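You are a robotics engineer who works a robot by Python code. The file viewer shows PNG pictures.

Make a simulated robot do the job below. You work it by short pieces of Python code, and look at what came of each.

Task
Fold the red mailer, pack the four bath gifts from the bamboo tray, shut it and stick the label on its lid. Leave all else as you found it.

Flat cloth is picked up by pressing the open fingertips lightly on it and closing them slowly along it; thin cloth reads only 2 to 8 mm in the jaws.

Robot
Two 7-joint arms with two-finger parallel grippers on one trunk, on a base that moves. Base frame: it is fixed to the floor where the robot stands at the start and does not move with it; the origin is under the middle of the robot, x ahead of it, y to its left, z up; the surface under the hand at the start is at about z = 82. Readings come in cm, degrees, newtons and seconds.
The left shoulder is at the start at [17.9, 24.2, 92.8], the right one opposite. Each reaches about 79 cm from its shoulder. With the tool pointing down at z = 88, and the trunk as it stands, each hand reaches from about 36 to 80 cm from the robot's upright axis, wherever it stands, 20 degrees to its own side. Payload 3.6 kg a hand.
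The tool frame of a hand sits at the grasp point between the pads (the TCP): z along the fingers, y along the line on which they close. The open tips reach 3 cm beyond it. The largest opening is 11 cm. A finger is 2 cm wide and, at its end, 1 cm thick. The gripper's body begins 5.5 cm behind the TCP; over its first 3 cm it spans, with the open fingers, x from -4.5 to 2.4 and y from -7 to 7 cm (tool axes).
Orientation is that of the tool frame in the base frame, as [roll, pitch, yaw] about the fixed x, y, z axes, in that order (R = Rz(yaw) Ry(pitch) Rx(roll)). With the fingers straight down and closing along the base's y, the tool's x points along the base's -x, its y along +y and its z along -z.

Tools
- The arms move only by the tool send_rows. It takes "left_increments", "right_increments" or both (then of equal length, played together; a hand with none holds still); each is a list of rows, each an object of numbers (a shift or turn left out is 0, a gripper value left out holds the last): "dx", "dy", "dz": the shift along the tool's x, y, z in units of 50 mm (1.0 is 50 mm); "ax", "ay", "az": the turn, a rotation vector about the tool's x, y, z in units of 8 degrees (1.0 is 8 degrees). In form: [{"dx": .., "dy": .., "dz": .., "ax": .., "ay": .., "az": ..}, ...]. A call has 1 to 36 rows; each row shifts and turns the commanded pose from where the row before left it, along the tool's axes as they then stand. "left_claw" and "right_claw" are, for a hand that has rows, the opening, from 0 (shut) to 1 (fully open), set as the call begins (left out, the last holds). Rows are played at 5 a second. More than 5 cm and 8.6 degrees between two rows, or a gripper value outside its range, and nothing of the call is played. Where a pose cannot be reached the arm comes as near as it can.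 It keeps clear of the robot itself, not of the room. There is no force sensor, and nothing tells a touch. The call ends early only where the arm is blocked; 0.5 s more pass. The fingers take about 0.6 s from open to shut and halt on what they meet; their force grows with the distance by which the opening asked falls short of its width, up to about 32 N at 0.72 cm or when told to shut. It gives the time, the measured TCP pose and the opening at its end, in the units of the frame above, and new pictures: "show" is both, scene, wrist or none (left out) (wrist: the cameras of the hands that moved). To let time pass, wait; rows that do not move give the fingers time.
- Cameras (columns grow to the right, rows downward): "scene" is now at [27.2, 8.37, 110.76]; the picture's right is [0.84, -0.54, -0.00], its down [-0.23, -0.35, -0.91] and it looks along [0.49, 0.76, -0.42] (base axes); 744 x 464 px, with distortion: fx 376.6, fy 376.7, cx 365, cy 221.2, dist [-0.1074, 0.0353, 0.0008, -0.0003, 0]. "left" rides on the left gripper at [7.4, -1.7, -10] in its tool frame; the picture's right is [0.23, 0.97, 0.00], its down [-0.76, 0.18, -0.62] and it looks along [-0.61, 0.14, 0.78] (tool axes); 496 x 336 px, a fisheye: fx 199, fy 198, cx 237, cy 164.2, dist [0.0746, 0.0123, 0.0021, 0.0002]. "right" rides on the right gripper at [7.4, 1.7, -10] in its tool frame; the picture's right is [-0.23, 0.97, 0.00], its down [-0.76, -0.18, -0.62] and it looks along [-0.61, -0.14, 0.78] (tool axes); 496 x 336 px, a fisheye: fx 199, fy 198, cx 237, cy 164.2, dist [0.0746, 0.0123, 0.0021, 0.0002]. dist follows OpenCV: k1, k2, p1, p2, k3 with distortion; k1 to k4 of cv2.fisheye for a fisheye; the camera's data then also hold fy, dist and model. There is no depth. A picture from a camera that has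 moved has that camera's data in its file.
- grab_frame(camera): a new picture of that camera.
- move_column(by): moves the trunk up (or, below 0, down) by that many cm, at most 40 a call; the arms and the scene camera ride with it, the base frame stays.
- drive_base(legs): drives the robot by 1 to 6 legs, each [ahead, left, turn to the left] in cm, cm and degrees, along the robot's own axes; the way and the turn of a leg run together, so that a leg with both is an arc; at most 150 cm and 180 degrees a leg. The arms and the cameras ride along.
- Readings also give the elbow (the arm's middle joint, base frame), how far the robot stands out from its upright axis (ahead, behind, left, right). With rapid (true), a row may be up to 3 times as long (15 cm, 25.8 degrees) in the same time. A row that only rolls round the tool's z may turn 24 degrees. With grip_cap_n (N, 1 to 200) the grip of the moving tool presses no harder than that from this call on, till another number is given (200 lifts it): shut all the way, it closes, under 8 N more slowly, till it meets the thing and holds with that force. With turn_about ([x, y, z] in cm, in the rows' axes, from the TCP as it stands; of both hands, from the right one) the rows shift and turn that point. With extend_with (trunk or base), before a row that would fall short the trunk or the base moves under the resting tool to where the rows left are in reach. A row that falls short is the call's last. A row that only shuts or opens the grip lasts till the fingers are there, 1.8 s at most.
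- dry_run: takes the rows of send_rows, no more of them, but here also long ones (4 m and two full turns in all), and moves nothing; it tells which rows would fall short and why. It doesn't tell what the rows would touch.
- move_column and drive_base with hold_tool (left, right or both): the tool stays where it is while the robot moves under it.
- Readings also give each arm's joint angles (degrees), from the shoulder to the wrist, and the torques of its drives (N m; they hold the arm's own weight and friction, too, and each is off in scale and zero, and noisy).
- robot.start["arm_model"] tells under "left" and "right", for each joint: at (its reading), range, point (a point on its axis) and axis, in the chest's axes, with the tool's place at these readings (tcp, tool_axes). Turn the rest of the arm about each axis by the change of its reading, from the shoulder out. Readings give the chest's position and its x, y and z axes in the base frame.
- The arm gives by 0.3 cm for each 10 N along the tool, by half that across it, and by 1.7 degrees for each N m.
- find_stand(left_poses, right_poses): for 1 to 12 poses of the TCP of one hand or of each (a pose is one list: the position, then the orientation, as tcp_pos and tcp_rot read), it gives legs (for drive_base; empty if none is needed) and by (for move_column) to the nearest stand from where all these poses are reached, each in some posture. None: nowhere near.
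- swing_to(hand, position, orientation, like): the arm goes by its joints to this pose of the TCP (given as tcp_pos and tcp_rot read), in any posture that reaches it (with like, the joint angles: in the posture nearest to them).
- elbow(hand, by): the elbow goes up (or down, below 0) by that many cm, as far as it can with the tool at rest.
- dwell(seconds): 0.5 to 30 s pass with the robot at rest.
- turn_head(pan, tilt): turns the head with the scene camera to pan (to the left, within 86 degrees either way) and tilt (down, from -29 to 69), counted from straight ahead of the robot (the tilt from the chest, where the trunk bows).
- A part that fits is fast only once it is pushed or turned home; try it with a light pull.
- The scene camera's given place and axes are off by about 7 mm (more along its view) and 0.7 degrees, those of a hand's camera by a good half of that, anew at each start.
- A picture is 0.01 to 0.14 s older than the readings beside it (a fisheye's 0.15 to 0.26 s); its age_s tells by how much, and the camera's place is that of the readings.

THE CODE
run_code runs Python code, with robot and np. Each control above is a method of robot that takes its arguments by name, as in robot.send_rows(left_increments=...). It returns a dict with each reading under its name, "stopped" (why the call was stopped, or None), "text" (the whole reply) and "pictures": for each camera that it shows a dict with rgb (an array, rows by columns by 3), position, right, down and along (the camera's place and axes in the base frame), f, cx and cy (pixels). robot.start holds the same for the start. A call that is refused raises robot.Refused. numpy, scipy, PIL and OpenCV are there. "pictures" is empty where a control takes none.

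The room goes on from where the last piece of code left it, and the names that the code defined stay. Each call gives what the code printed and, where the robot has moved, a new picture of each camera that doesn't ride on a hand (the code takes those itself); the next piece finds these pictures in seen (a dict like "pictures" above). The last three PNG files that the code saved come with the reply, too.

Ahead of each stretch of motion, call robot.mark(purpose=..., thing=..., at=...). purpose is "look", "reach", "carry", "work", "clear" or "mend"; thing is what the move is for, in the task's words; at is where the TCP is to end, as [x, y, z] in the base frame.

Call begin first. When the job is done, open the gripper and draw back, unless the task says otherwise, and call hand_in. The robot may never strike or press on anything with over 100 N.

Request:
begin()

```text
The code runs in /workdir/runs/start0.
time_s: 0.0
left_tcp_pos: [32.06, 48.95, 106.03]
left_tcp_rot: [179.8, 0.0, -180.0]
left_gripper_width: 11.0
left_joint angles: [154.9, -4.3, 58.5, 99.7, -11.9, 141.7, 9.6]
left_joint torques: [6.24, -2.62, -5.34, -4.5, -0.02, -0.14, 0.12]
left_elbow: [41.53, 24.31, 113.31]
right_tcp_pos: [43.65, 3.54, 97.73]
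right_tcp_rot: [-180.0, 0.0, -180.0]
right_gripper_width: 11.0
right_joint angles: [152.7, 6.5, -82.3, 95.3, -93.5, 119.6, -127.1]
right_joint torques: [10.47, 4.52, 5.34, -4.23, -0.07, -0.03, 0.12]
right_elbow: [42.81, -24.68, 111.6]
trunk travel left (down, up): [-5.0, 71.3]
robot x, y, heading: [-0.23, 0.17, 0.1]
stands out: [50.9, 27.0, 56.1, 30.9]
chest position: [16.2, 0.08, 93.57]
chest axes: [[0.8942, -0.0001, -0.4477], [0.0, 1.0, -0.0001], [0.4477, 0.0001, 0.8942]]
head pan, tilt: [57.0, 24.6]
at 0 s; pictures: scene
```

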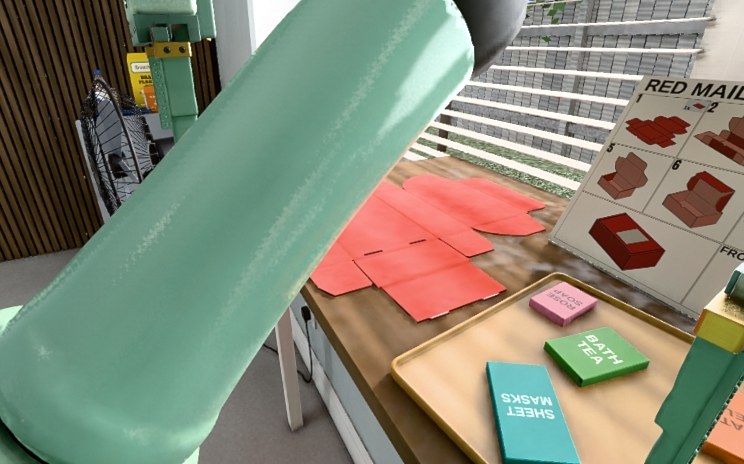

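```python
from PIL import Image
import json
print(robot.start.keys())
print(robot.start['text'])
print(robot.start['arm_model'])
for c in ['scene','left','right']:
    r=robot.grab_frame(camera=c)
    p=r['pictures'][c]
    print(c,{k:v for k,v in p.items() if k!='rgb'})
    Image.fromarray(p['rgb']).resize((p['rgb'].shape[1]*2,p['rgb'].shape[0]*2),Image.LANCZOS).save(f'{c}.png')
```

```text
dict_keys(['stopped', 'text', 'time_s', 'left_tcp_pos', 'left_tcp_rot', 'left_gripper_width', 'left_joint angles', 'left_joint torques', 'left_elbow', 'right_tcp_pos', 'right_tcp_rot', 'right_gripper_width', 'right_joint angles', 'right_joint torques', 'right_elbow', 'trunk travel left (down, up)', 'robot x, y, heading', 'stands out', 'chest position', 'chest axes', 'head pan, tilt', 'pictures', 'arm_model'])
time_s: 0.0
left_tcp_pos: [32.06, 48.95, 106.03]
left_tcp_rot: [179.8, 0.0, -180.0]
left_gripper_width: 11.0
left_joint angles: [154.9, -4.3, 58.5, 99.7, -11.9, 141.7, 9.6]
left_joint torques: [6.24, -2.62, -5.34, -4.5, -0.02, -0.14, 0.12]
left_elbow: [41.53, 24.31, 113.31]
right_tcp_pos: [43.65, 3.54, 97.73]
right_tcp_rot: [-180.0, 0.0, -180.0]
right_gripper_width: 11.0
right_joint angles: [152.7, 6.5, -82.3, 95.3, -93.5, 119.6, -127.1]
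right_joint torques: [10.47, 4.52, 5.34, -4.23, -0.07, -0.03, 0.12]
right_elbow: [42.81, -24.68, 111.6]
trunk travel left (down, up): [-5.0, 71.3]
robot x, y, heading: [-0.23, 0.17, 0.1]
stands out: [50.9, 27.0, 56.1, 30.9]
chest position: [16.2, 0.08, 93.57]
chest axes: [[0.8942, -0.0001, -0.4477], [0.0, 1.0, -0.0001], [0.4477, 0.0001, 0.8942]]
head pan, tilt: [57.0, 24.6]
{'left': {'at': [154.92, -4.29, 58.52, 99.67, -11.92, 141.66, 9.58], 'range': [[-66.0, 170.0], [-23.0, 147.0], [-147.0, 147.0], [2.0, 144.0], [-164.0, 164.0], [-164.0, 164.0], [-172.0, 172.0]], 'point': [[1.92, 17.35, 0.0], [1.92, 24.16, 0.01], [5.87, 23.46, 8.46], [13.78, 24.3, 29.01], [10.07, 32.34, 32.88], [0.06, 49.0, 35.29], [2.53, 49.01, 30.37]], 'axis': [[0.0001, -1.0, -0.0001], [-0.9061, -0.0001, 0.4231], [-0.4219, 0.075, -0.9035], [-0.7892, -0.5208, 0.3254], [0.5107, -0.8509, -0.1232], [-0.3522, -0.8545, 0.3817], [-0.4482, -0.0013, 0.894]], 'slides': [False, False, False, False, False, False, False], 'tcp': [8.58, 49.03, 18.3], 'tool_axes': [[-0.894, -0.0004, -0.4482], [-0.0009, 1.0, 0.001], [0.4482, 0.0013, -0.894]]}, 'right': {'at': [152.7, 6.53, -82.34, 95.25, -93.52, 119.56, -127.12], 'range': [[-66.0, 170.0], [-23.0, 147.0], [-147.0, 147.0], [2.0, 144.0], [-164.0, 164.0], [-164.0, 164.0], [-172.0, 172.0]], 'point': [[1.92, -17.38, 0.0], [1.92, -24.18, 0.0], [6.18, -25.25, 8.27], [15.92, -24.86, 28.02], [16.23, -15.8, 31.37], [14.11, 3.61, 32.93], [16.57, 3.61, 28.01]], 'axis': [[0.0001, -1.0, -0.0001], [0.8889, 0.0001, -0.458], [0.4551, -0.1138, 0.8832], [-0.8879, -0.1325, 0.4404], [-0.1083, 0.9909, 0.0799], [-0.3933, 0.5227, -0.7563], [0.4478, 0.0001, -0.8941]], 'slides': [False, False, False, False, False, False, False], 'tcp': [22.62, 3.61, 15.94], 'tool_axes': [[-0.8941, 0.0002, -0.4479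], [0.0001, 1.0, 0.0002], [0.4478, 0.0001, -0.8941]]}}
scene {'position': array([ 27.2 ,   8.37, 110.76]), 'right': array([ 8.387e-01, -5.445e-01, -6.000e-04]), 'down': array([-0.227 , -0.3486, -0.9094]), 'along': array([ 0.495 ,  0.7629, -0.416 ]), 'f': 376.6, 'cx': 365.0, 'cy': 221.2, 'fy': 376.7, 'dist': array([-0.1074,  0.0353,  0.0008, -0.0003,  0.    ]), 'model': 'radial', 'age_s': 0.035}
left {'position': array([ 24.88,  47.24, 116.01]), 'right': array([-2.266e-01,  9.740e-01,  5.000e-04]), 'down': array([0.7611, 0.1767, 0.6242]), 'along': array([ 0.6079,  0.1418, -0.7813]), 'f': 199.0, 'cx': 237.0, 'cy': 164.2, 'fy': 198.0, 'dist': array([0.0746, 0.0123, 0.0021, 0.0002]), 'model': 'fisheye', 'age_s': 0.246}
right {'position': array([ 36.33,   5.33, 107.73]), 'right': array([2.258e-01, 9.742e-01, 3.000e-04]), 'down': array([ 0.762 , -0.1768,  0.6229]), 'along': array([ 0.6068, -0.1404, -0.7823]), 'f': 199.0, 'cx': 237.0, 'cy': 164.2, 'fy': 198.0, 'dist': array([0.0746, 0.0123, 0.0021, 0.0002]), 'model': 'fisheye', 'age_s': 0.23}
at 0 s; pictures: scene.png, left.png, right.png
```

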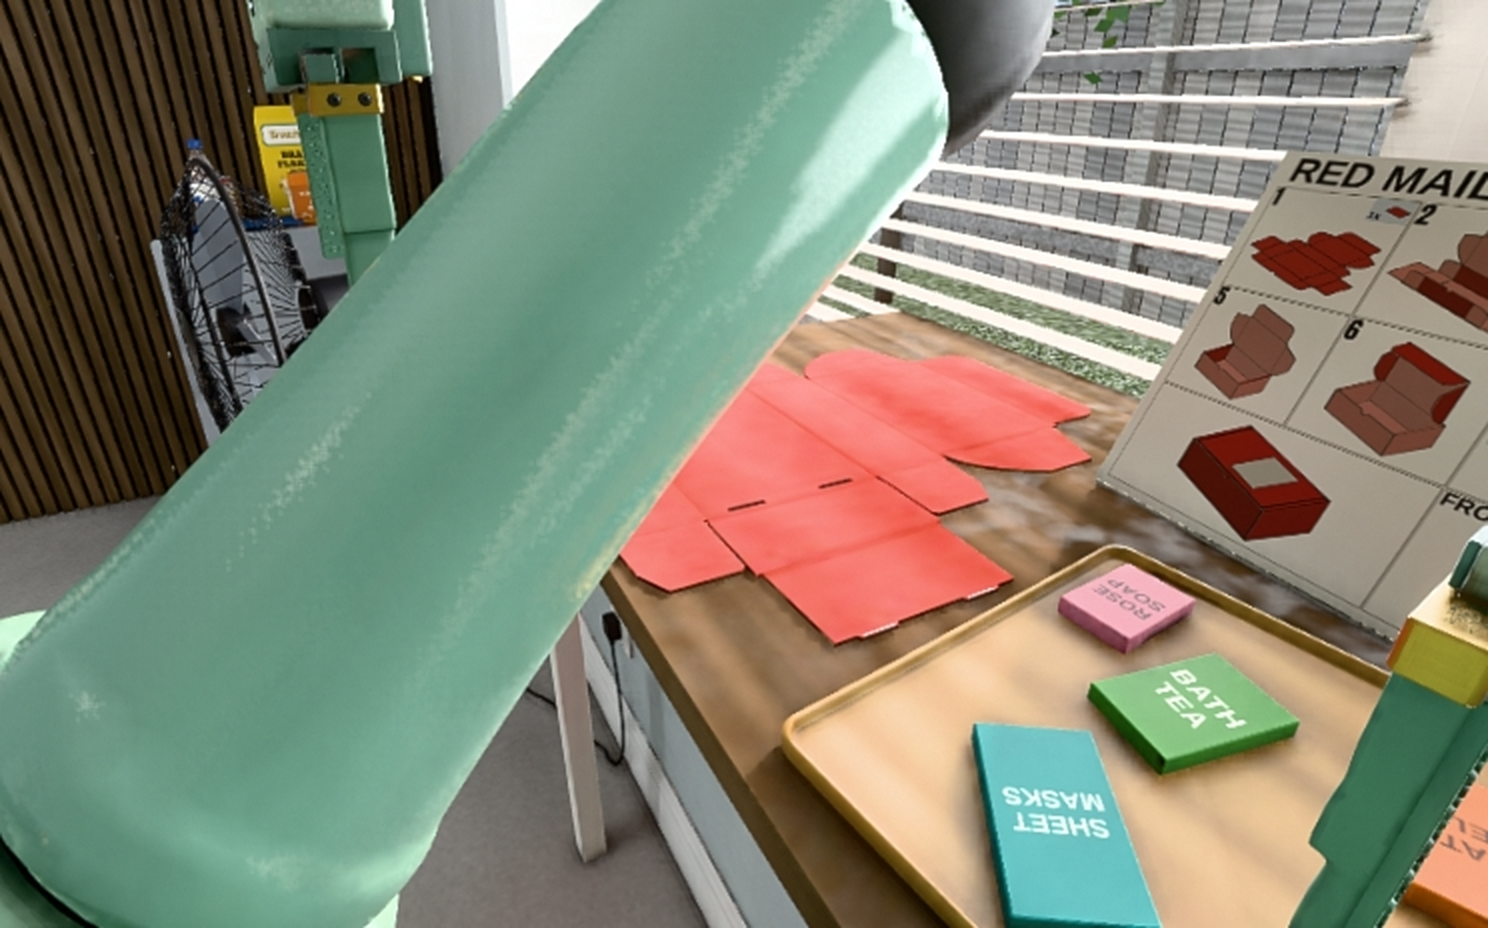

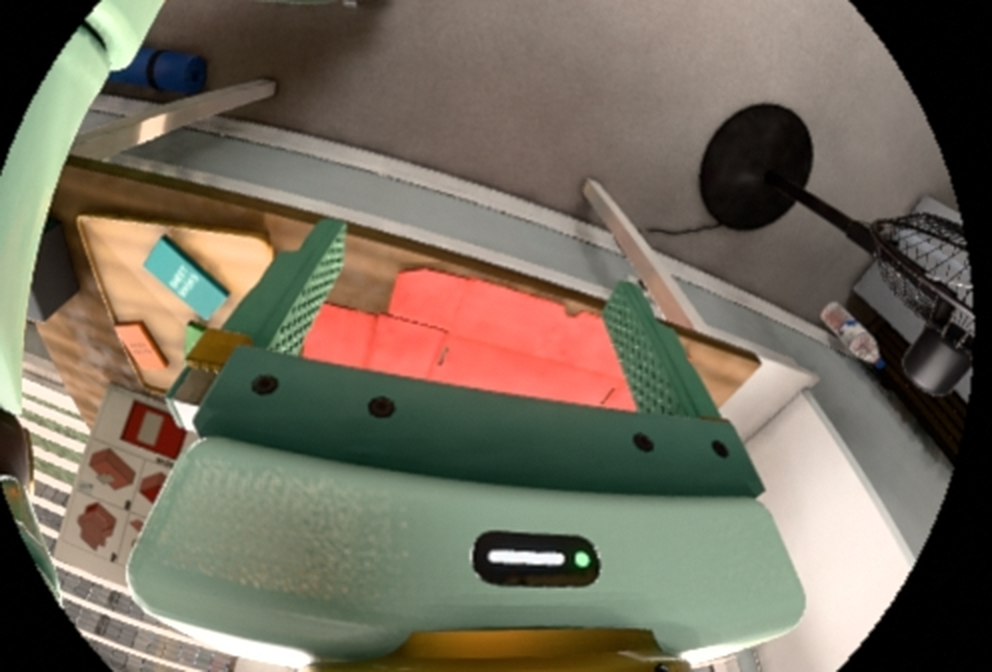

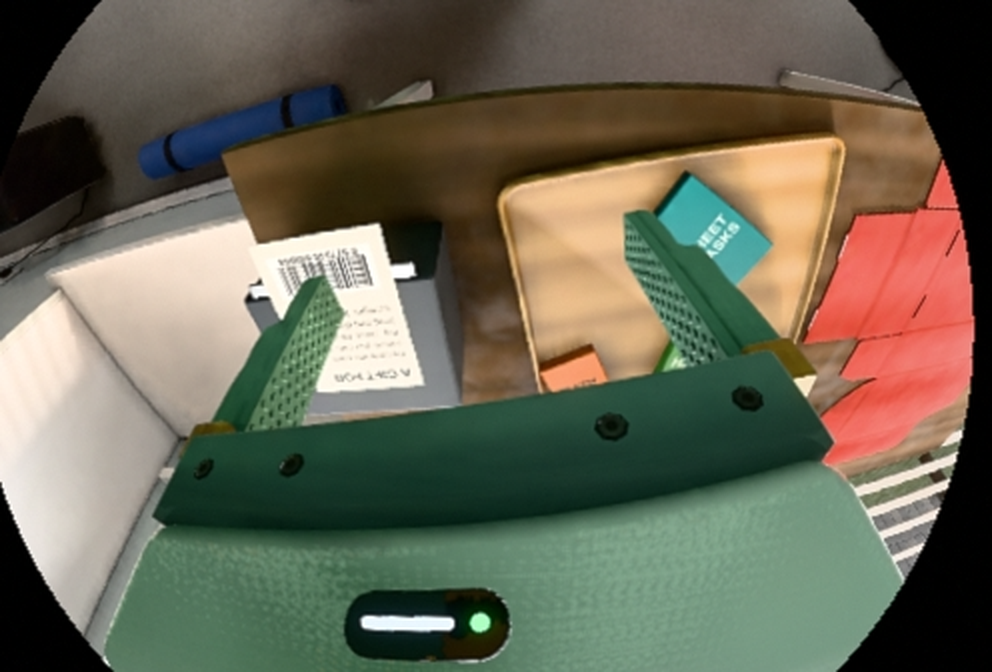

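```python
import cv2, time
from scipy.spatial.transform import Rotation as Rot
PICS={}
def save(p,name,s=2,crop=None):
    im=Image.fromarray(p['rgb'])
    if crop: im=im.crop(crop)
    im.resize((int(im.width*s),int(im.height*s)),Image.LANCZOS).save(name+'.png')
def KD(p):
    K=np.array([[p['f'],0,p['cx']],[0,p.get('fy',p['f']),p['cy']],[0,0,1.]])
    return K,np.array(p['dist'],float)
def Rc(p): return np.stack([p['right'],p['down'],p['along']],1)
def ray(p,uv):
    K,D=KD(p); uv=np.array(uv,float).reshape(-1,1,2)
    if p['model']=='fisheye':
        n=cv2.fisheye.undistortPoints(uv,K,D)
    else:
        n=cv2.undistortPointsIter(uv,K,D,None,None,(3,100,1e-9))
    n=n.reshape(-1,2); d=np.c_[n,np.ones(len(n))]@Rc(p).T
    return d/np.linalg.norm(d,axis=1,keepdims=True)
def onz(p,uv,z):
    d=ray(p,uv); t=(z-p['position'][2])/d[:,2]
    return p['position']+d*t[:,None]
def proj(p,X):
    X=np.array(X,float).reshape(-1,3); c=(X-p['position'])@Rc(p); K,D=KD(p)
    if p['model']=='fisheye':
        r=np.hypot(c[:,0],c[:,1]); th=np.arctan2(r,c[:,2])
        td=th*(1+D[0]*th**2+D[1]*th**4+D[2]*th**6+D[3]*th**8)
        s=td/np.maximum(r,1e-9)
        return np.c_[K[0,0]*s*c[:,0]+K[0,2],K[1,1]*s*c[:,1]+K[1,2]]
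    x=c[:,0]/c[:,2];y=c[:,1]/c[:,2];r2=x*x+y*y
    k=1+D[0]*r2+D[1]*r2**2+D[4]*r2**3
    xd=x*k+2*D[2]*x*y+D[3]*(r2+2*x*x); yd=y*k+D[2]*(r2+2*y*y)+2*D[3]*x*y
    o=np.c_[K[0,0]*xd+K[0,2],K[1,1]*yd+K[1,2]]
    o[c[:,2]<=0]=-1e4
    return o
def tri(obs):
    A=np.zeros((3,3));b=np.zeros(3);L=[]
    for p,uv in obs:
        d=ray(p,uv)[0];M=np.eye(3)-np.outer(d,d);A+=M;b+=M@p['position'];L.append((M,p['position']))
    X=np.linalg.solve(A,b)
    return X,[float(np.linalg.norm(M@(X-o))) for M,o in L]
for c in ['scene','left','right']:
    PICS[c+'0']=robot.grab_frame(camera=c)['pictures'][c]
robot.mark(purpose='look',thing='folding card',at=[43.65,3.54,97.73])
r=robot.turn_head(pan=22,tilt=12)
PICS['s1']=r['pictures']['scene']
print(r['text'])
save(PICS['s1'],'a',2)
```

```text
time_s: 1.4
left_tcp_pos: [32.09, 48.95, 106.03]
left_tcp_rot: [179.9, -0.1, -180.0]
left_gripper_width: 11.0
left_joint angles: [154.9, -4.3, 58.5, 99.6, -11.9, 141.7, 9.6]
left_joint torques: [6.42, -2.96, -5.32, -4.33, -0.03, -0.1, 0.14]
left_elbow: [41.53, 24.31, 113.31]
right_tcp_pos: [43.64, 3.52, 97.73]
right_tcp_rot: [-180.0, -0.1, -180.0]
right_gripper_width: 11.0
right_joint angles: [152.7, 6.6, -82.3, 95.3, -93.5, 119.6, -127.1]
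right_joint torques: [10.55, 4.35, 5.36, -4.21, -0.07, 0.0, 0.13]
right_elbow: [42.84, -25.11, 111.58]
trunk travel left (down, up): [-5.0, 71.3]
robot x, y, heading: [-0.23, 0.17, 0.1]
stands out: [50.9, 27.0, 56.1, 30.9]
chest position: [16.2, 0.08, 93.57]
chest axes: [[0.8942, -0.0001, -0.4477], [0.0, 1.0, -0.0001], [0.4477, 0.0001, 0.8942]]
head pan, tilt: [22.0, 12.1]
at 1 s; pictures: scene, a.png
```

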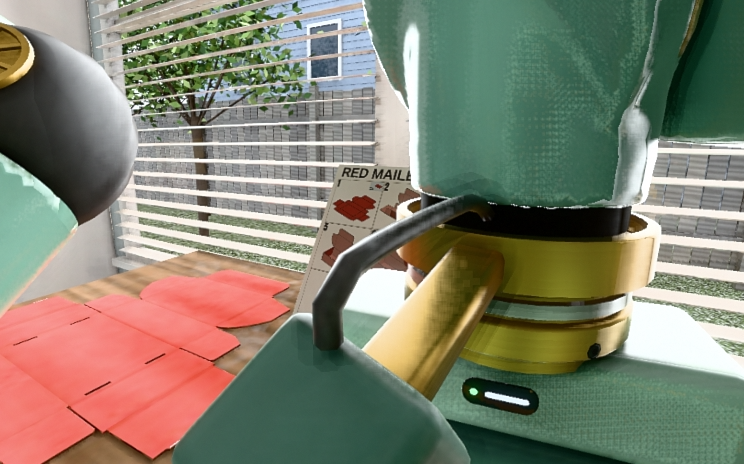

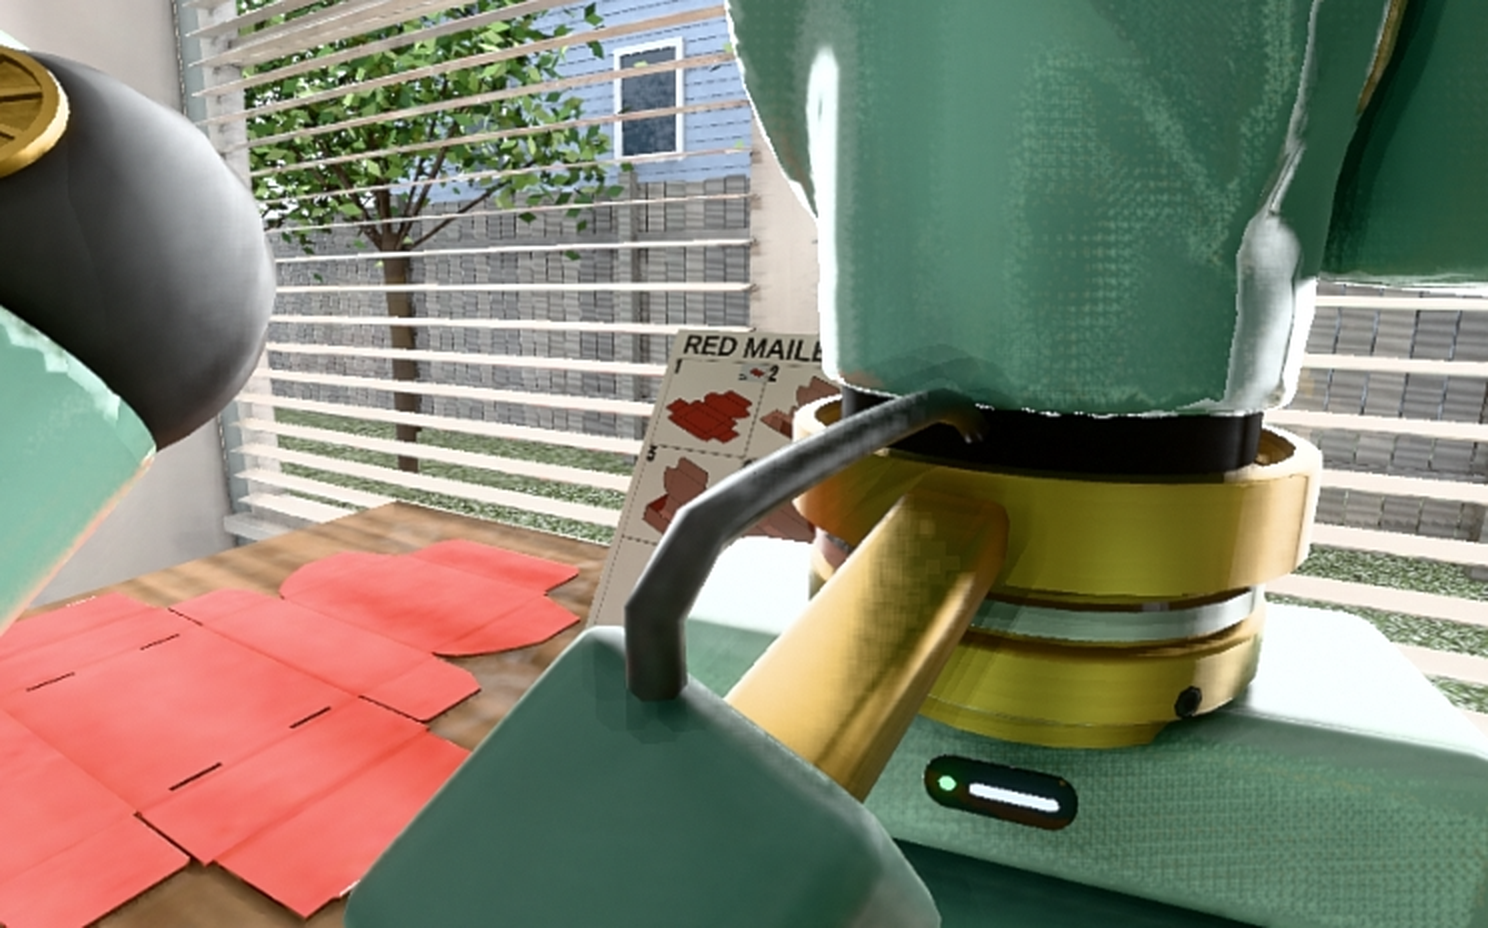

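```python
from PIL import ImageDraw
def ortho(p,z,x0,x1,y0,y1,s=12,grid=5,name=None):
    # picture up = +x, picture left = +y
    H=int((x1-x0)*s);W=int((y1-y0)*s)
    xs=x1-(np.arange(H)+.5)/s; ys=y1-(np.arange(W)+.5)/s
    X,Y=np.meshgrid(xs,ys,indexing='ij')
    uv=proj(p,np.c_[X.ravel(),Y.ravel(),np.full(X.size,z)]).astype(np.float32)
    im=cv2.remap(p['rgb'],uv[:,0].reshape(H,W),uv[:,1].reshape(H,W),cv2.INTER_CUBIC)
    im=Image.fromarray(im);d=ImageDraw.Draw(im,'RGBA')
    if grid:
        for x in np.arange(np.ceil(x0/grid)*grid,x1,grid):
            v=(x1-x)*s; d.line([(0,v),(W,v)],fill=(0,255,255,70)); d.text((2,v-11),f'{x:g}',fill=(255,255,0,255))
        for y in np.arange(np.ceil(y0/grid)*grid,y1,grid):
            u=(y1-y)*s; d.line([(u,0),(u,H)],fill=(0,255,255,70)); d.text((u+2,2),f'{y:g}',fill=(255,255,0,255))
    if name: im.save(name+'.png')
    return im
ortho(PICS['scene0'],82,25,105,-10,100,12,5,'a')
ortho(PICS['s1'],82,25,105,-10,100,12,5,'b')
ortho(PICS['right0'],82,25,105,-50,60,12,5,'c');
```

```text
at 1 s; pictures: a.png, b.png, c.png
```

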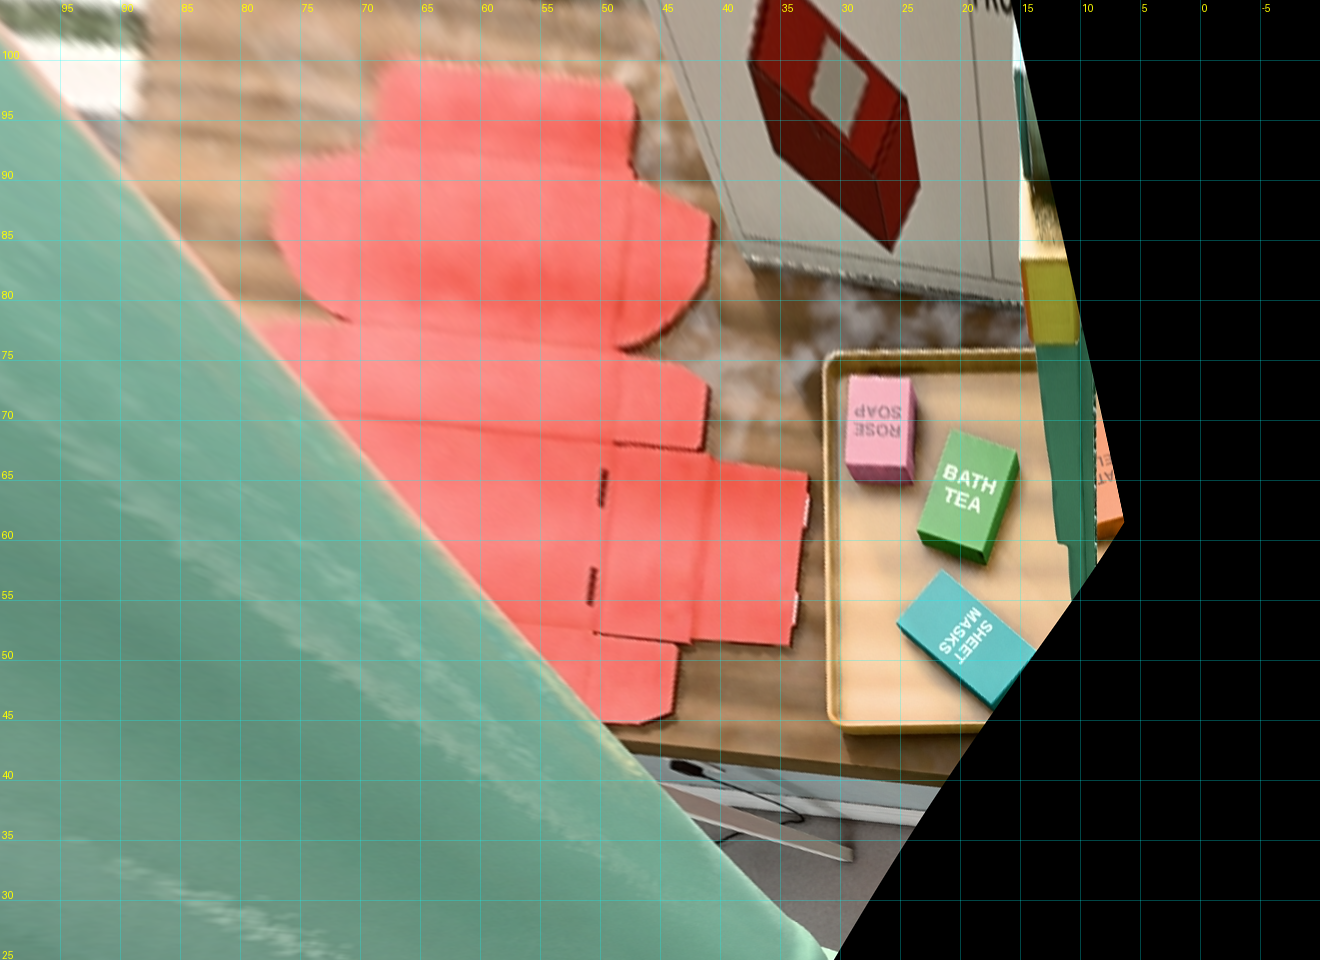

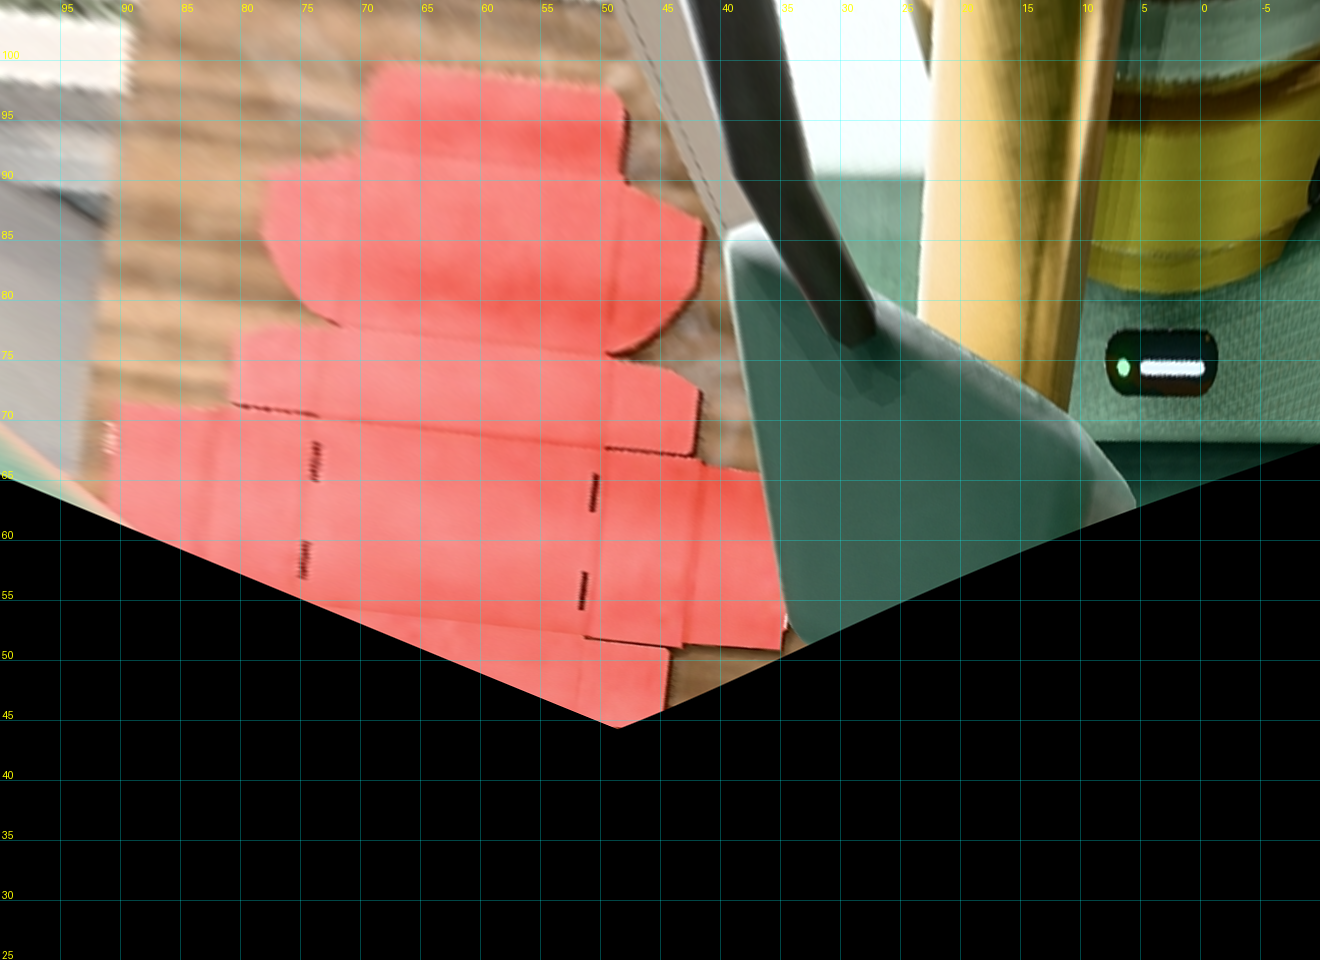

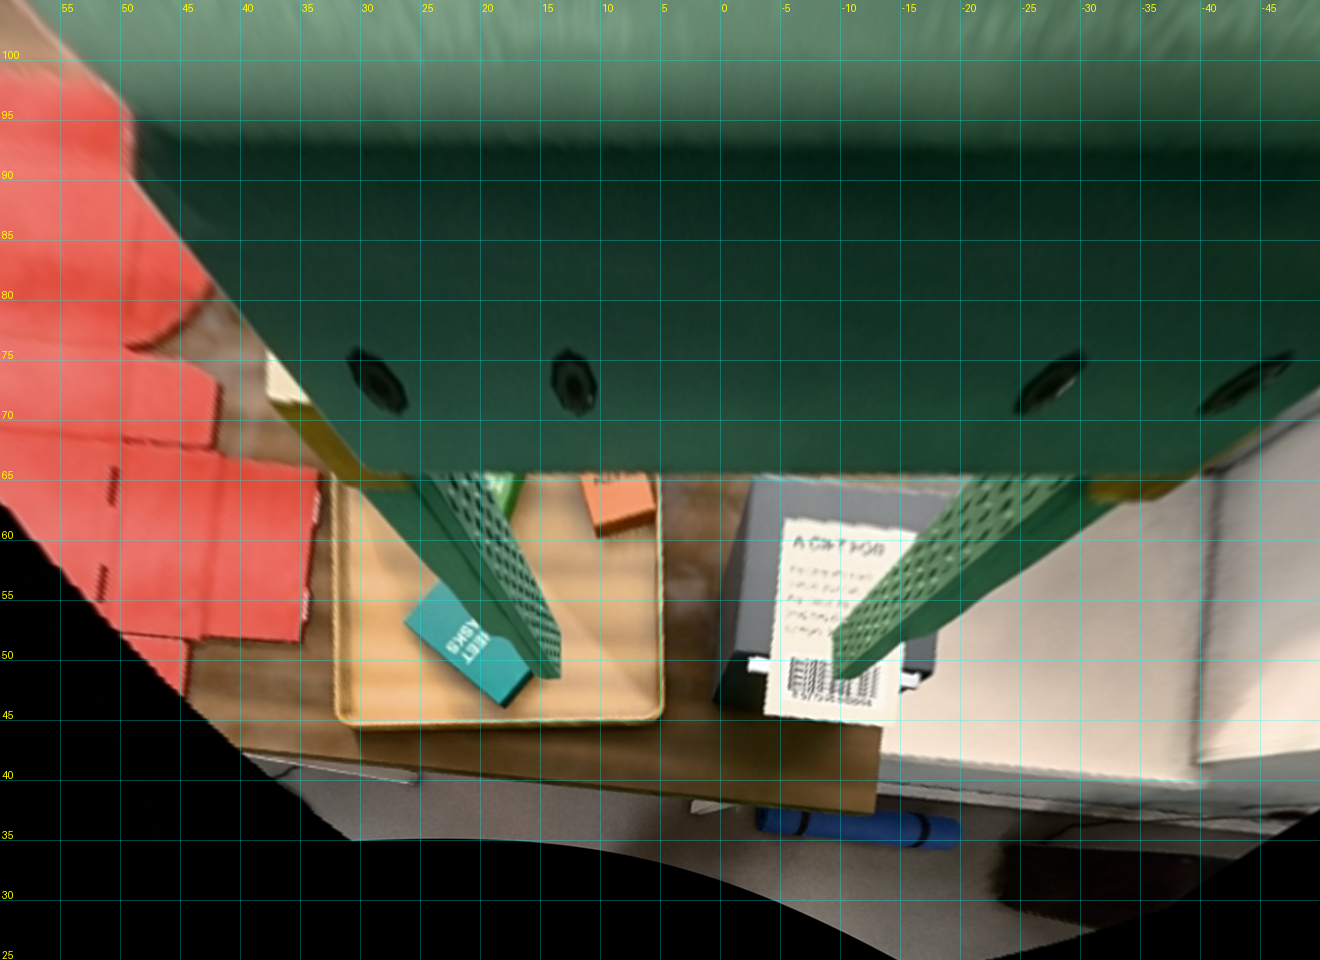

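```python
p=PICS['left0']
print('fan base',onz(p,[(378,83),(352,90),(406,75),(380,52),(375,114)],2))
print('leg L',onz(p,[(295,92)],0),'leg R',onz(p,[(136,44)],0))
print('table corner',onz(p,[(379,179)],82))
print('leg scene',onz(PICS['scene0'],[(296,430)],0))
print('fan head',tri([(PICS['scene0'],(120,165)),(p,(466,160))]))
print('fan top',tri([(PICS['scene0'],(100,80)),(p,(490,110))]))
ortho(p,0,-60,140,-40,200,5,10,'a')
save(PICS['scene0'],'b',5,(540,70,744,330))
save(PICS['left0'],'c',8,(20,180,110,300))
```

```text
fan base [[ 28.79061576 140.06147396   2.        ]
 [ 39.46790191 124.2381381    2.        ]
 [ 15.72849187 158.36687615   2.        ]
 [ 11.20394727 131.03645009   2.        ]
 [ 48.61772499 150.62230247   2.        ]]
leg L [[52.55370105 89.71627637  0.        ]] leg R [[43.19128307 -6.83555277  0.        ]]
table corner [[47.66526355 92.0388155  82.        ]]
leg scene [[51.54929761 87.11638884  0.        ]]
fan head (array([27.14242269, 95.28860534, 92.77050118]), [3.460124738810536, 3.4601247388105434])
fan top (array([ 24.37341515,  61.55683991, 108.83064875]), [1.1605428599525693, 1.160542859952569])
at 1 s; pictures: a.png, b.png, c.png
```

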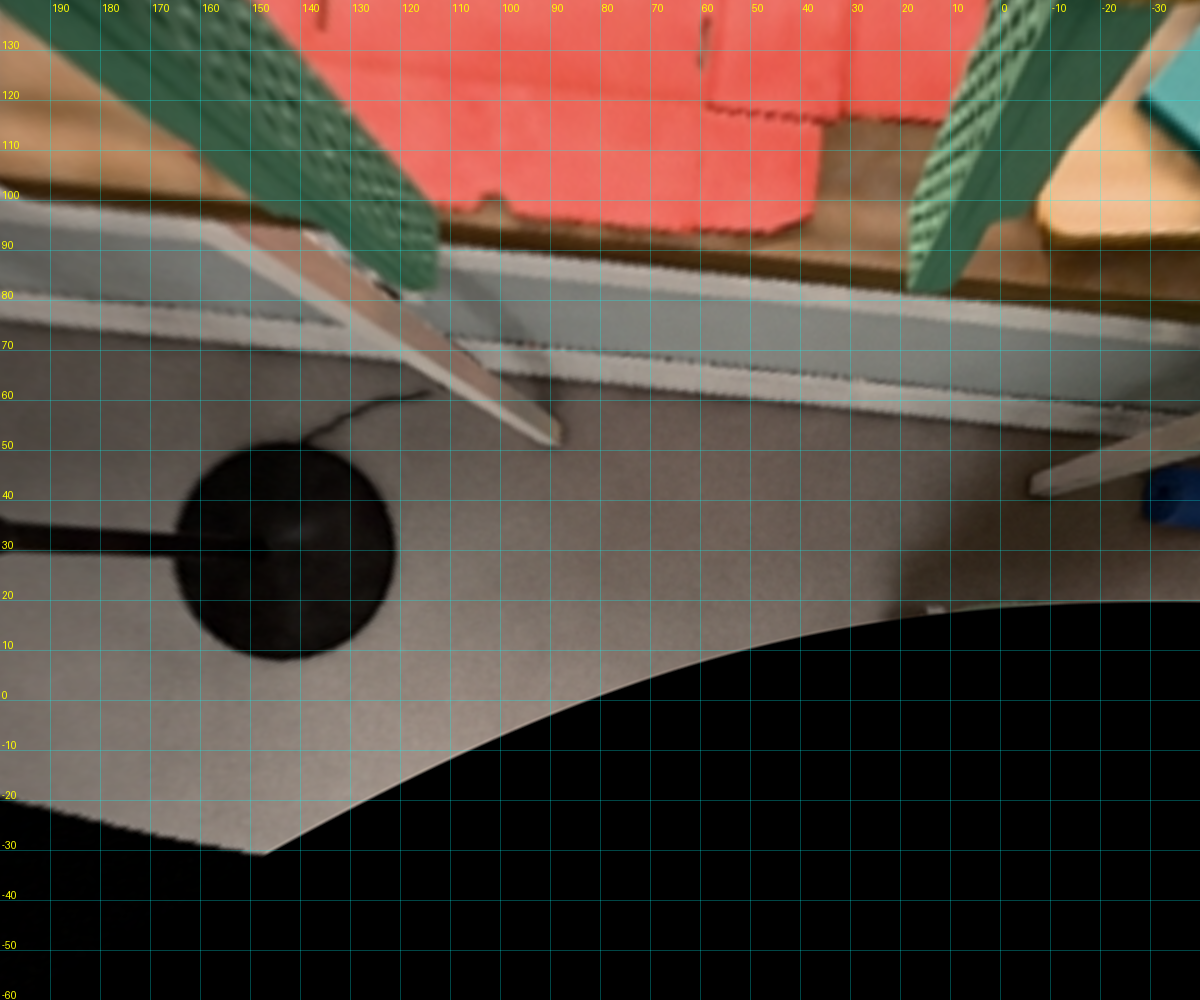

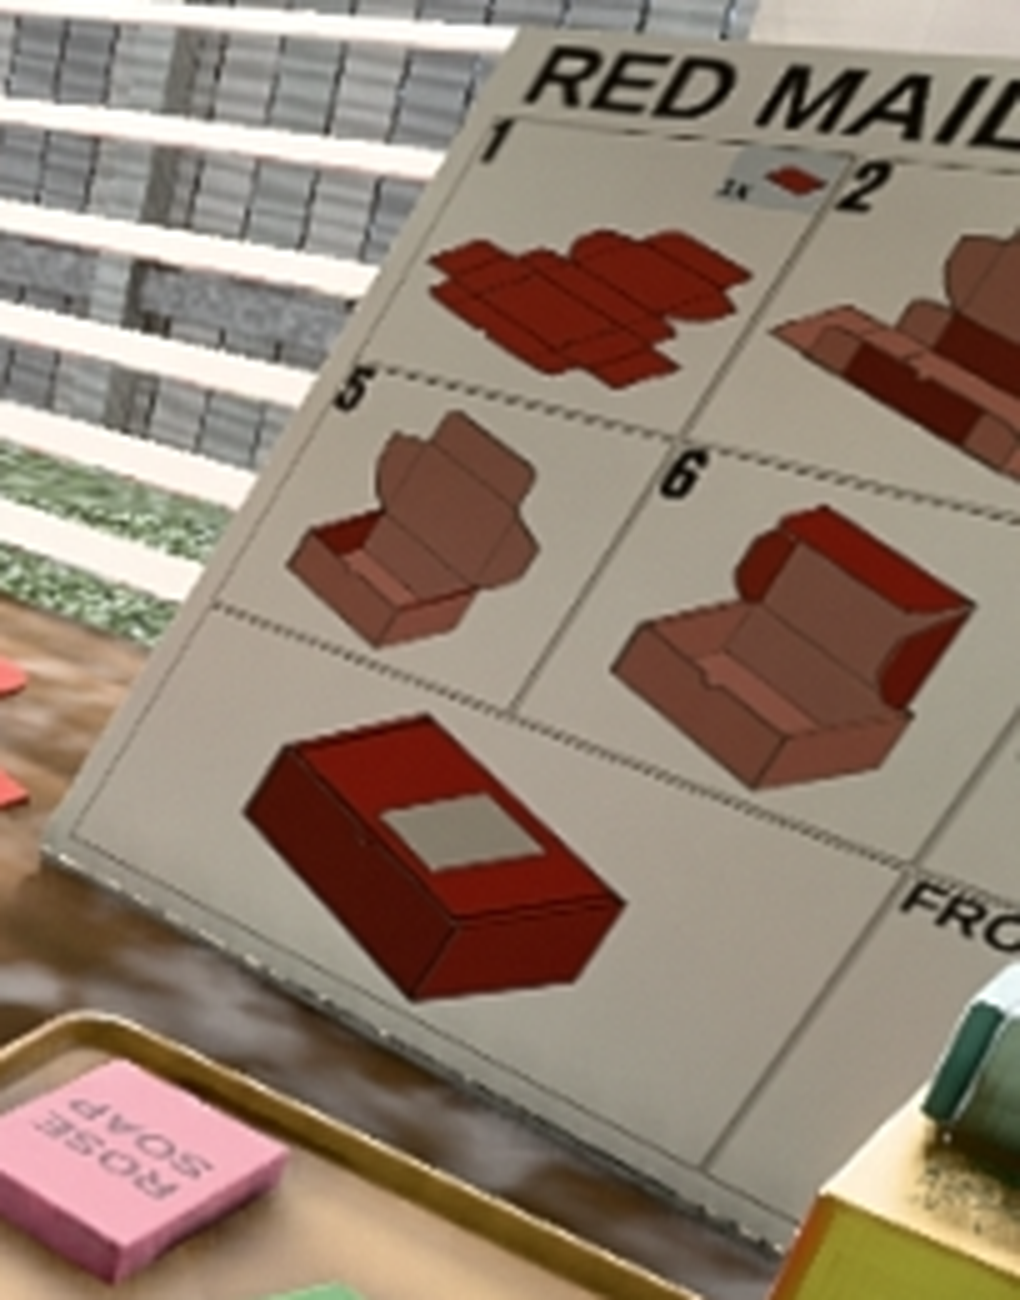

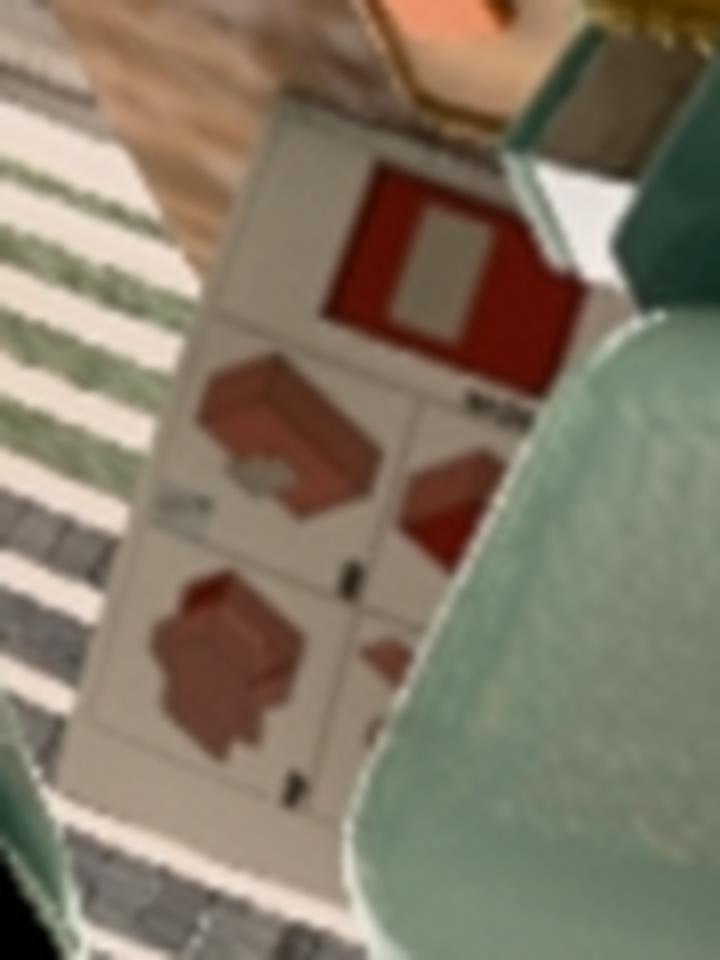

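```python
robot.mark(purpose='reach',thing='red mailer',at=[43.65,3.54,97.73])
r=robot.move_column(by=28,hold_tool='both')
print(r['text'])
ST=r
```

```text
time_s: 6.2
left_tcp_pos: [32.05, 49.05, 106.14]
left_tcp_rot: [179.9, -0.1, -180.0]
left_gripper_width: 11.0
left_joint angles: [83.9, -8.6, 71.5, 118.1, 37.9, 143.0, 17.1]
left_joint torques: [9.41, 0.72, -7.17, -0.41, -0.13, -0.13, 0.08]
left_elbow: [37.13, 22.22, 115.0]
right_tcp_pos: [43.55, 3.68, 97.62]
right_tcp_rot: [-180.0, -0.1, -180.0]
right_gripper_width: 11.0
right_joint angles: [103.9, 4.1, -107.0, 89.7, -108.3, 87.7, -122.1]
right_joint torques: [14.69, 1.85, 6.62, -1.57, -0.11, 0.02, 0.17]
right_elbow: [37.44, -23.67, 124.39]
trunk travel left (down, up): [-33.0, 43.3]
robot x, y, heading: [-0.23, 0.17, 0.1]
stands out: [49.4, 27.0, 56.0, 30.5]
chest position: [4.33, -0.1, 121.67]
chest axes: [[0.9925, 0.0, -0.1219], [0.0, 1.0, -0.0002], [0.1219, 0.0002, 0.9925]]
head pan, tilt: [22.0, 12.1]
at 6 s; pictures: scene
```

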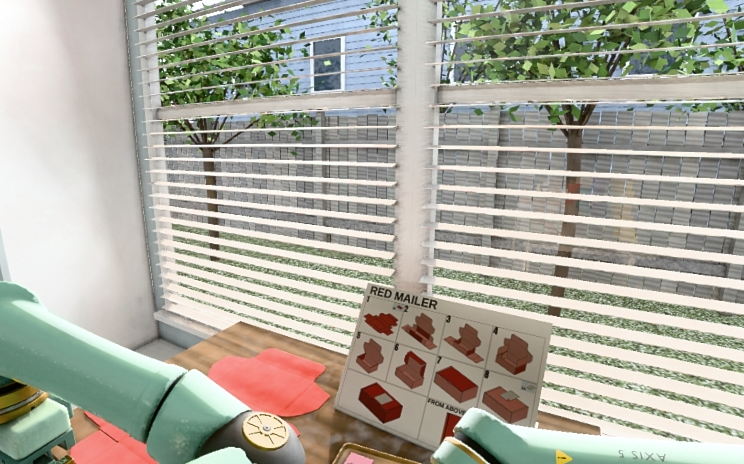

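```python
PICS['s2']=seen['scene']
print({k:v for k,v in PICS['s2'].items() if k!='rgb'})
ims=[robot.grab_frame(camera='scene')['pictures']['scene']['rgb'].astype(float) for i in range(4)]
q=dict(PICS['s2']);q['rgb']=np.mean(ims,0).astype(np.uint8)
save(q,'a',6,(325,275,560,464))
```

```text
{'position': array([ 16.06,   3.81, 142.35]), 'right': array([ 3.739e-01, -9.275e-01,  2.000e-04]), 'down': array([-0.1941, -0.0784, -0.9779]), 'along': array([ 0.9069,  0.3656, -0.2093]), 'f': 376.6, 'cx': 365.0, 'cy': 221.2, 'fy': 376.7, 'dist': array([-0.1074,  0.0353,  0.0008, -0.0003,  0.    ]), 'model': 'radial', 'age_s': 0.027}
at 6 s; pictures: a.png
```

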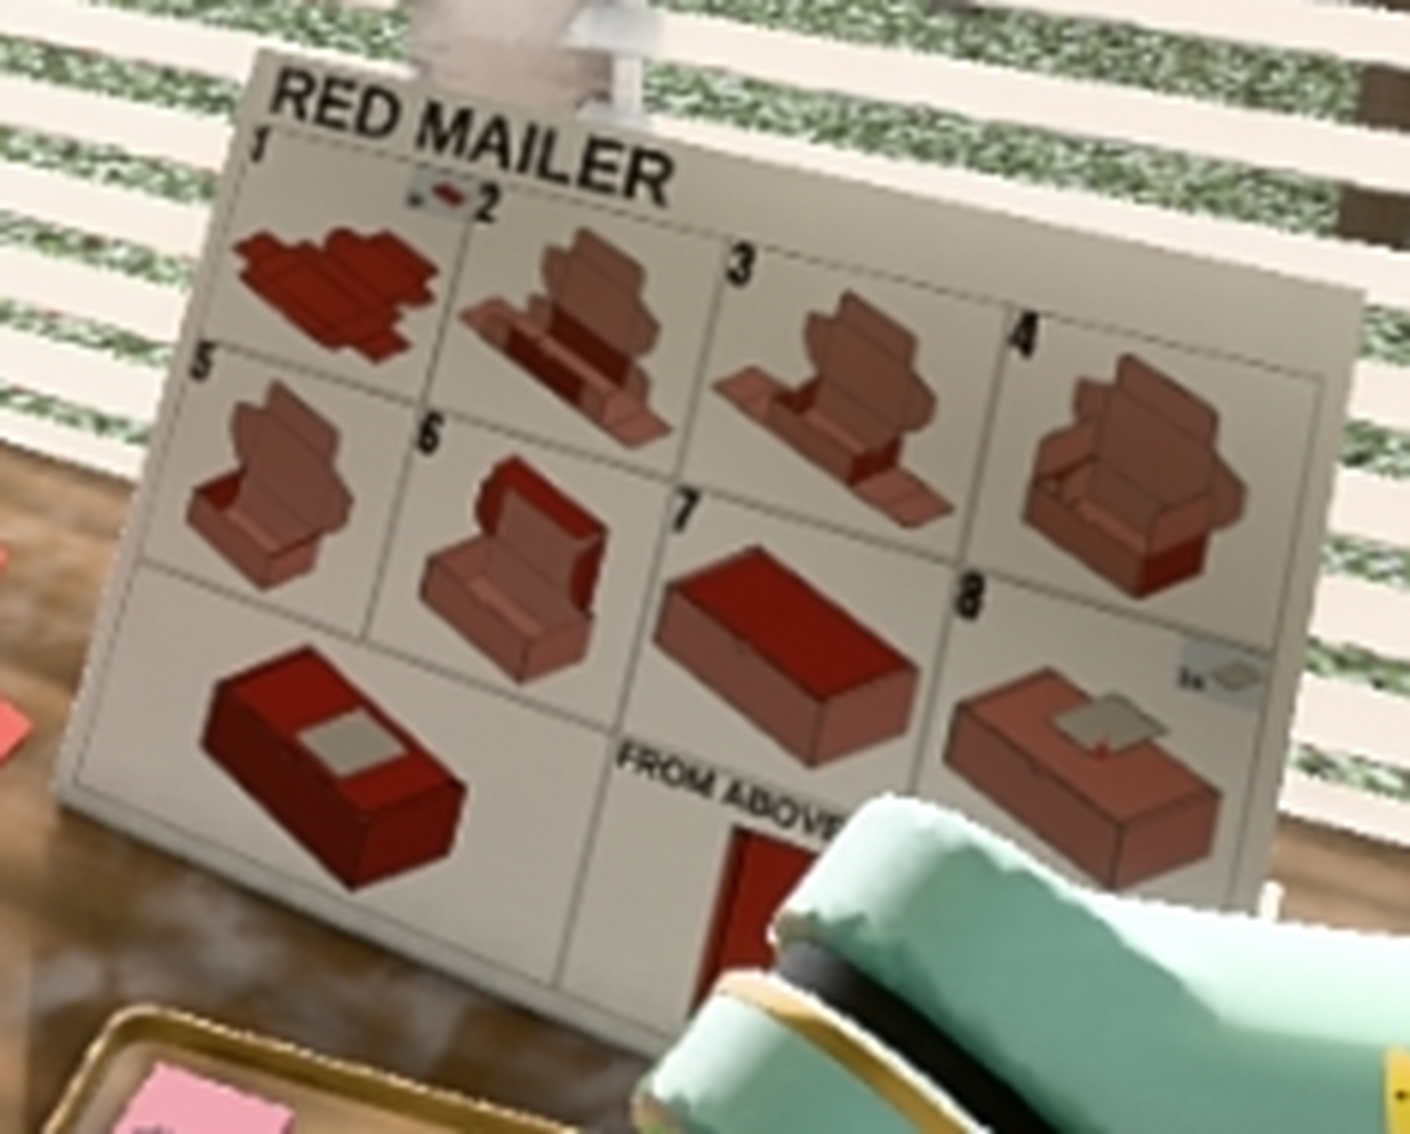

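```python
from scipy.spatial.transform import Slerp
np.set_printoptions(precision=2,suppress=True,linewidth=160)
def RPY(r): return Rot.from_euler('xyz',r,degrees=True).as_matrix()
def toRPY(R): return Rot.from_matrix(R).as_euler('xyz',degrees=True)
def rx(a): return Rot.from_euler('x',a,degrees=True).as_matrix()
def ry(a): return Rot.from_euler('y',a,degrees=True).as_matrix()
def rz(a): return Rot.from_euler('z',a,degrees=True).as_matrix()
DOWN=np.diag([-1.,1,-1])
def cur(h): return np.array(ST[h+'_tcp_pos'],float),RPY(ST[h+'_tcp_rot'])
def ang(Ra,Rb): return np.degrees(np.linalg.norm(Rot.from_matrix(Ra.T@Rb).as_rotvec()))
def nsteps(a,b,v,w): return max(1,int(np.ceil(max(np.linalg.norm(b[0]-a[0])/v,ang(a[1],b[1])/w)-1e-6)))
def lerp(a,b,n):
    rv=Rot.from_matrix(a[1].T@b[1]).as_rotvec()
    return [(a[0]+(b[0]-a[0])*t,a[1]@Rot.from_rotvec(rv*t).as_matrix()) for t in np.arange(1,n+1)/n]
def plan(L=None,R=None,v=3.,w=7.,start=None):
    W={h:x for h,x in (('left',L),('right',R)) if x}
    n=max(len(x) for x in W.values())
    prev={h:(start[h] if start and h in start else cur(h)) for h in W}; out={h:[prev[h]] for h in W}
    vs=v if hasattr(v,'__len__') else [v]*n
    for i in range(n):
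        tg={h:(W[h][i] if i<len(W[h]) and W[h][i] is not None else prev[h]) for h in W}
        tg={h:(np.array(t[0],float),t[1]) for h,t in tg.items()}
        k=max(nsteps(prev[h],tg[h],vs[i],w) for h in W)
        for h in W: out[h]+=lerp(prev[h],tg[h],k); prev[h]=tg[h]
    return out
def torows(P):
    rows=[]
    for a,b in zip(P[:-1],P[1:]):
        d=a[1].T@(b[0]-a[0])/5; rv=np.degrees(Rot.from_matrix(a[1].T@b[1]).as_rotvec())/8
        rows.append(dict(zip(['dx','dy','dz','ax','ay','az'],[float(x) for x in (*d,*rv)])))
    return rows
def status(r=None):
    r=r or ST
    print('t',r['time_s'],'stopped',r['stopped'])
    for h in ('left','right'):
        print(' ',h,r[h+'_tcp_pos'],r[h+'_tcp_rot'],'w',r[h+'_gripper_width'],'elb',r[h+'_elbow'],'q',r[h+'_joint angles'],'tq',r[h+'_joint torques'])
def dry(P):
    kw={h+'_increments':torows(x)[:36] for h,x in P.items()}
    r=robot.dry_run(**kw); print('rows',len(next(iter(P.values())))-1,r['text']); return r
LOG=[]
def run(P,lc=None,rc=None,quiet=False,**k):
    global ST
    rows={h:torows(x) for h,x in P.items()}; n=len(next(iter(rows.values())))
    for i in range(0,n,36):
        kw={h+'_increments':x[i:i+36] for h,x in rows.items()}
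        if lc is not None: kw['left_claw']=lc
        if rc is not None: kw['right_claw']=rc
        ST=robot.send_rows(**kw,**k); LOG.append({a:b for a,b in ST.items() if a!='pictures'})
        if ST['stopped']: print('STOPPED',ST['text']); break
    if not quiet: status()
    for h in P:
        e=cur(h)[0]-P[h][-1][0]; a=ang(cur(h)[1],P[h][-1][1])
        if not quiet or np.linalg.norm(e)>0.4 or a>1.5: print('  err',h,e,round(a,1))
    return ST
AM=robot.start['arm_model']
def fk(h,q):
    m=AM[h];T=np.eye(4);pts=[];axs=[]
    for i in range(7):
        p=np.array(m['point'][i]);a=np.array(m['axis'][i]);a=a/np.linalg.norm(a)
        pts.append(T[:3,:3]@p+T[:3,3]);axs.append(T[:3,:3]@a)
        Ri=Rot.from_rotvec(a*np.radians(q[i]-m['at'][i])).as_matrix();Ti=np.eye(4);Ti[:3,:3]=Ri;Ti[:3,3]=p-Ri@p
        T=T@Ti
    return T[:3,:3]@np.array(m['tcp'])+T[:3,3],T[:3,:3]@np.array(m['tool_axes']).T,np.array(pts),np.array(axs)
def fkb(h,q,r=None):
    r=r or ST;C=np.array(r['chest axes']).T;c=np.array(r['chest position'])
    p,R,pts,axs=fk(h,q);return C@p+c,C@R,pts@C.T+c,axs@C.T
for h in ('left','right'):
    p,R,pts,axs=fkb(h,ST[h+'_joint angles']);print(p,toRPY(R),ST[h+'_tcp_pos']);print(pts)
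p=PICS['scene0'];d=ray(p,[(100,80),(80,110),(160,150)]);print(p['position']+d*(135/d[:,1])[:,None])
P=plan([([36,25,101],DOWN)],[([36,-25,101],DOWN)])
dry(P);
```

```text
[ 31.94  48.9  106.14] [179.94   0.03 179.96] [32.05, 49.05, 106.14]
[[  6.24  17.25 121.43]
 [  6.24  24.06 121.43]
 [ 15.25  22.66 119.34]
 [ 36.9   22.13 115.28]
 [ 37.2   31.3  118.3 ]
 [ 31.93  48.88 125.15]
 [ 31.93  48.89 119.64]]
[43.41  3.48 97.62] [-179.93   -0.07  179.93] [43.55, 3.68, 97.62]
[[  6.24 -17.48 121.44]
 [  6.24 -24.28 121.44]
 [ 15.51 -24.95 122.57]
 [ 37.42 -23.73 124.38]
 [ 41.31 -15.17 122.14]
 [ 43.43   3.51 116.62]
 [ 43.42   3.5  111.12]]
[[ 22.92 143.37 105.32]
 [ 15.98 143.37  97.46]
 [ 35.16 143.37  82.58]]
rows 10 left hand would fall short: row 8, 9, 10 (row 8: joint 2, 3 at its end (1 is at the shoulder); short by 2.0 cm and 0.0 degrees; another posture of the arm reaches the last pose; with extend_with the robot looks for a place from which the rows are in reach)
at 6 s; pictures: scene
```

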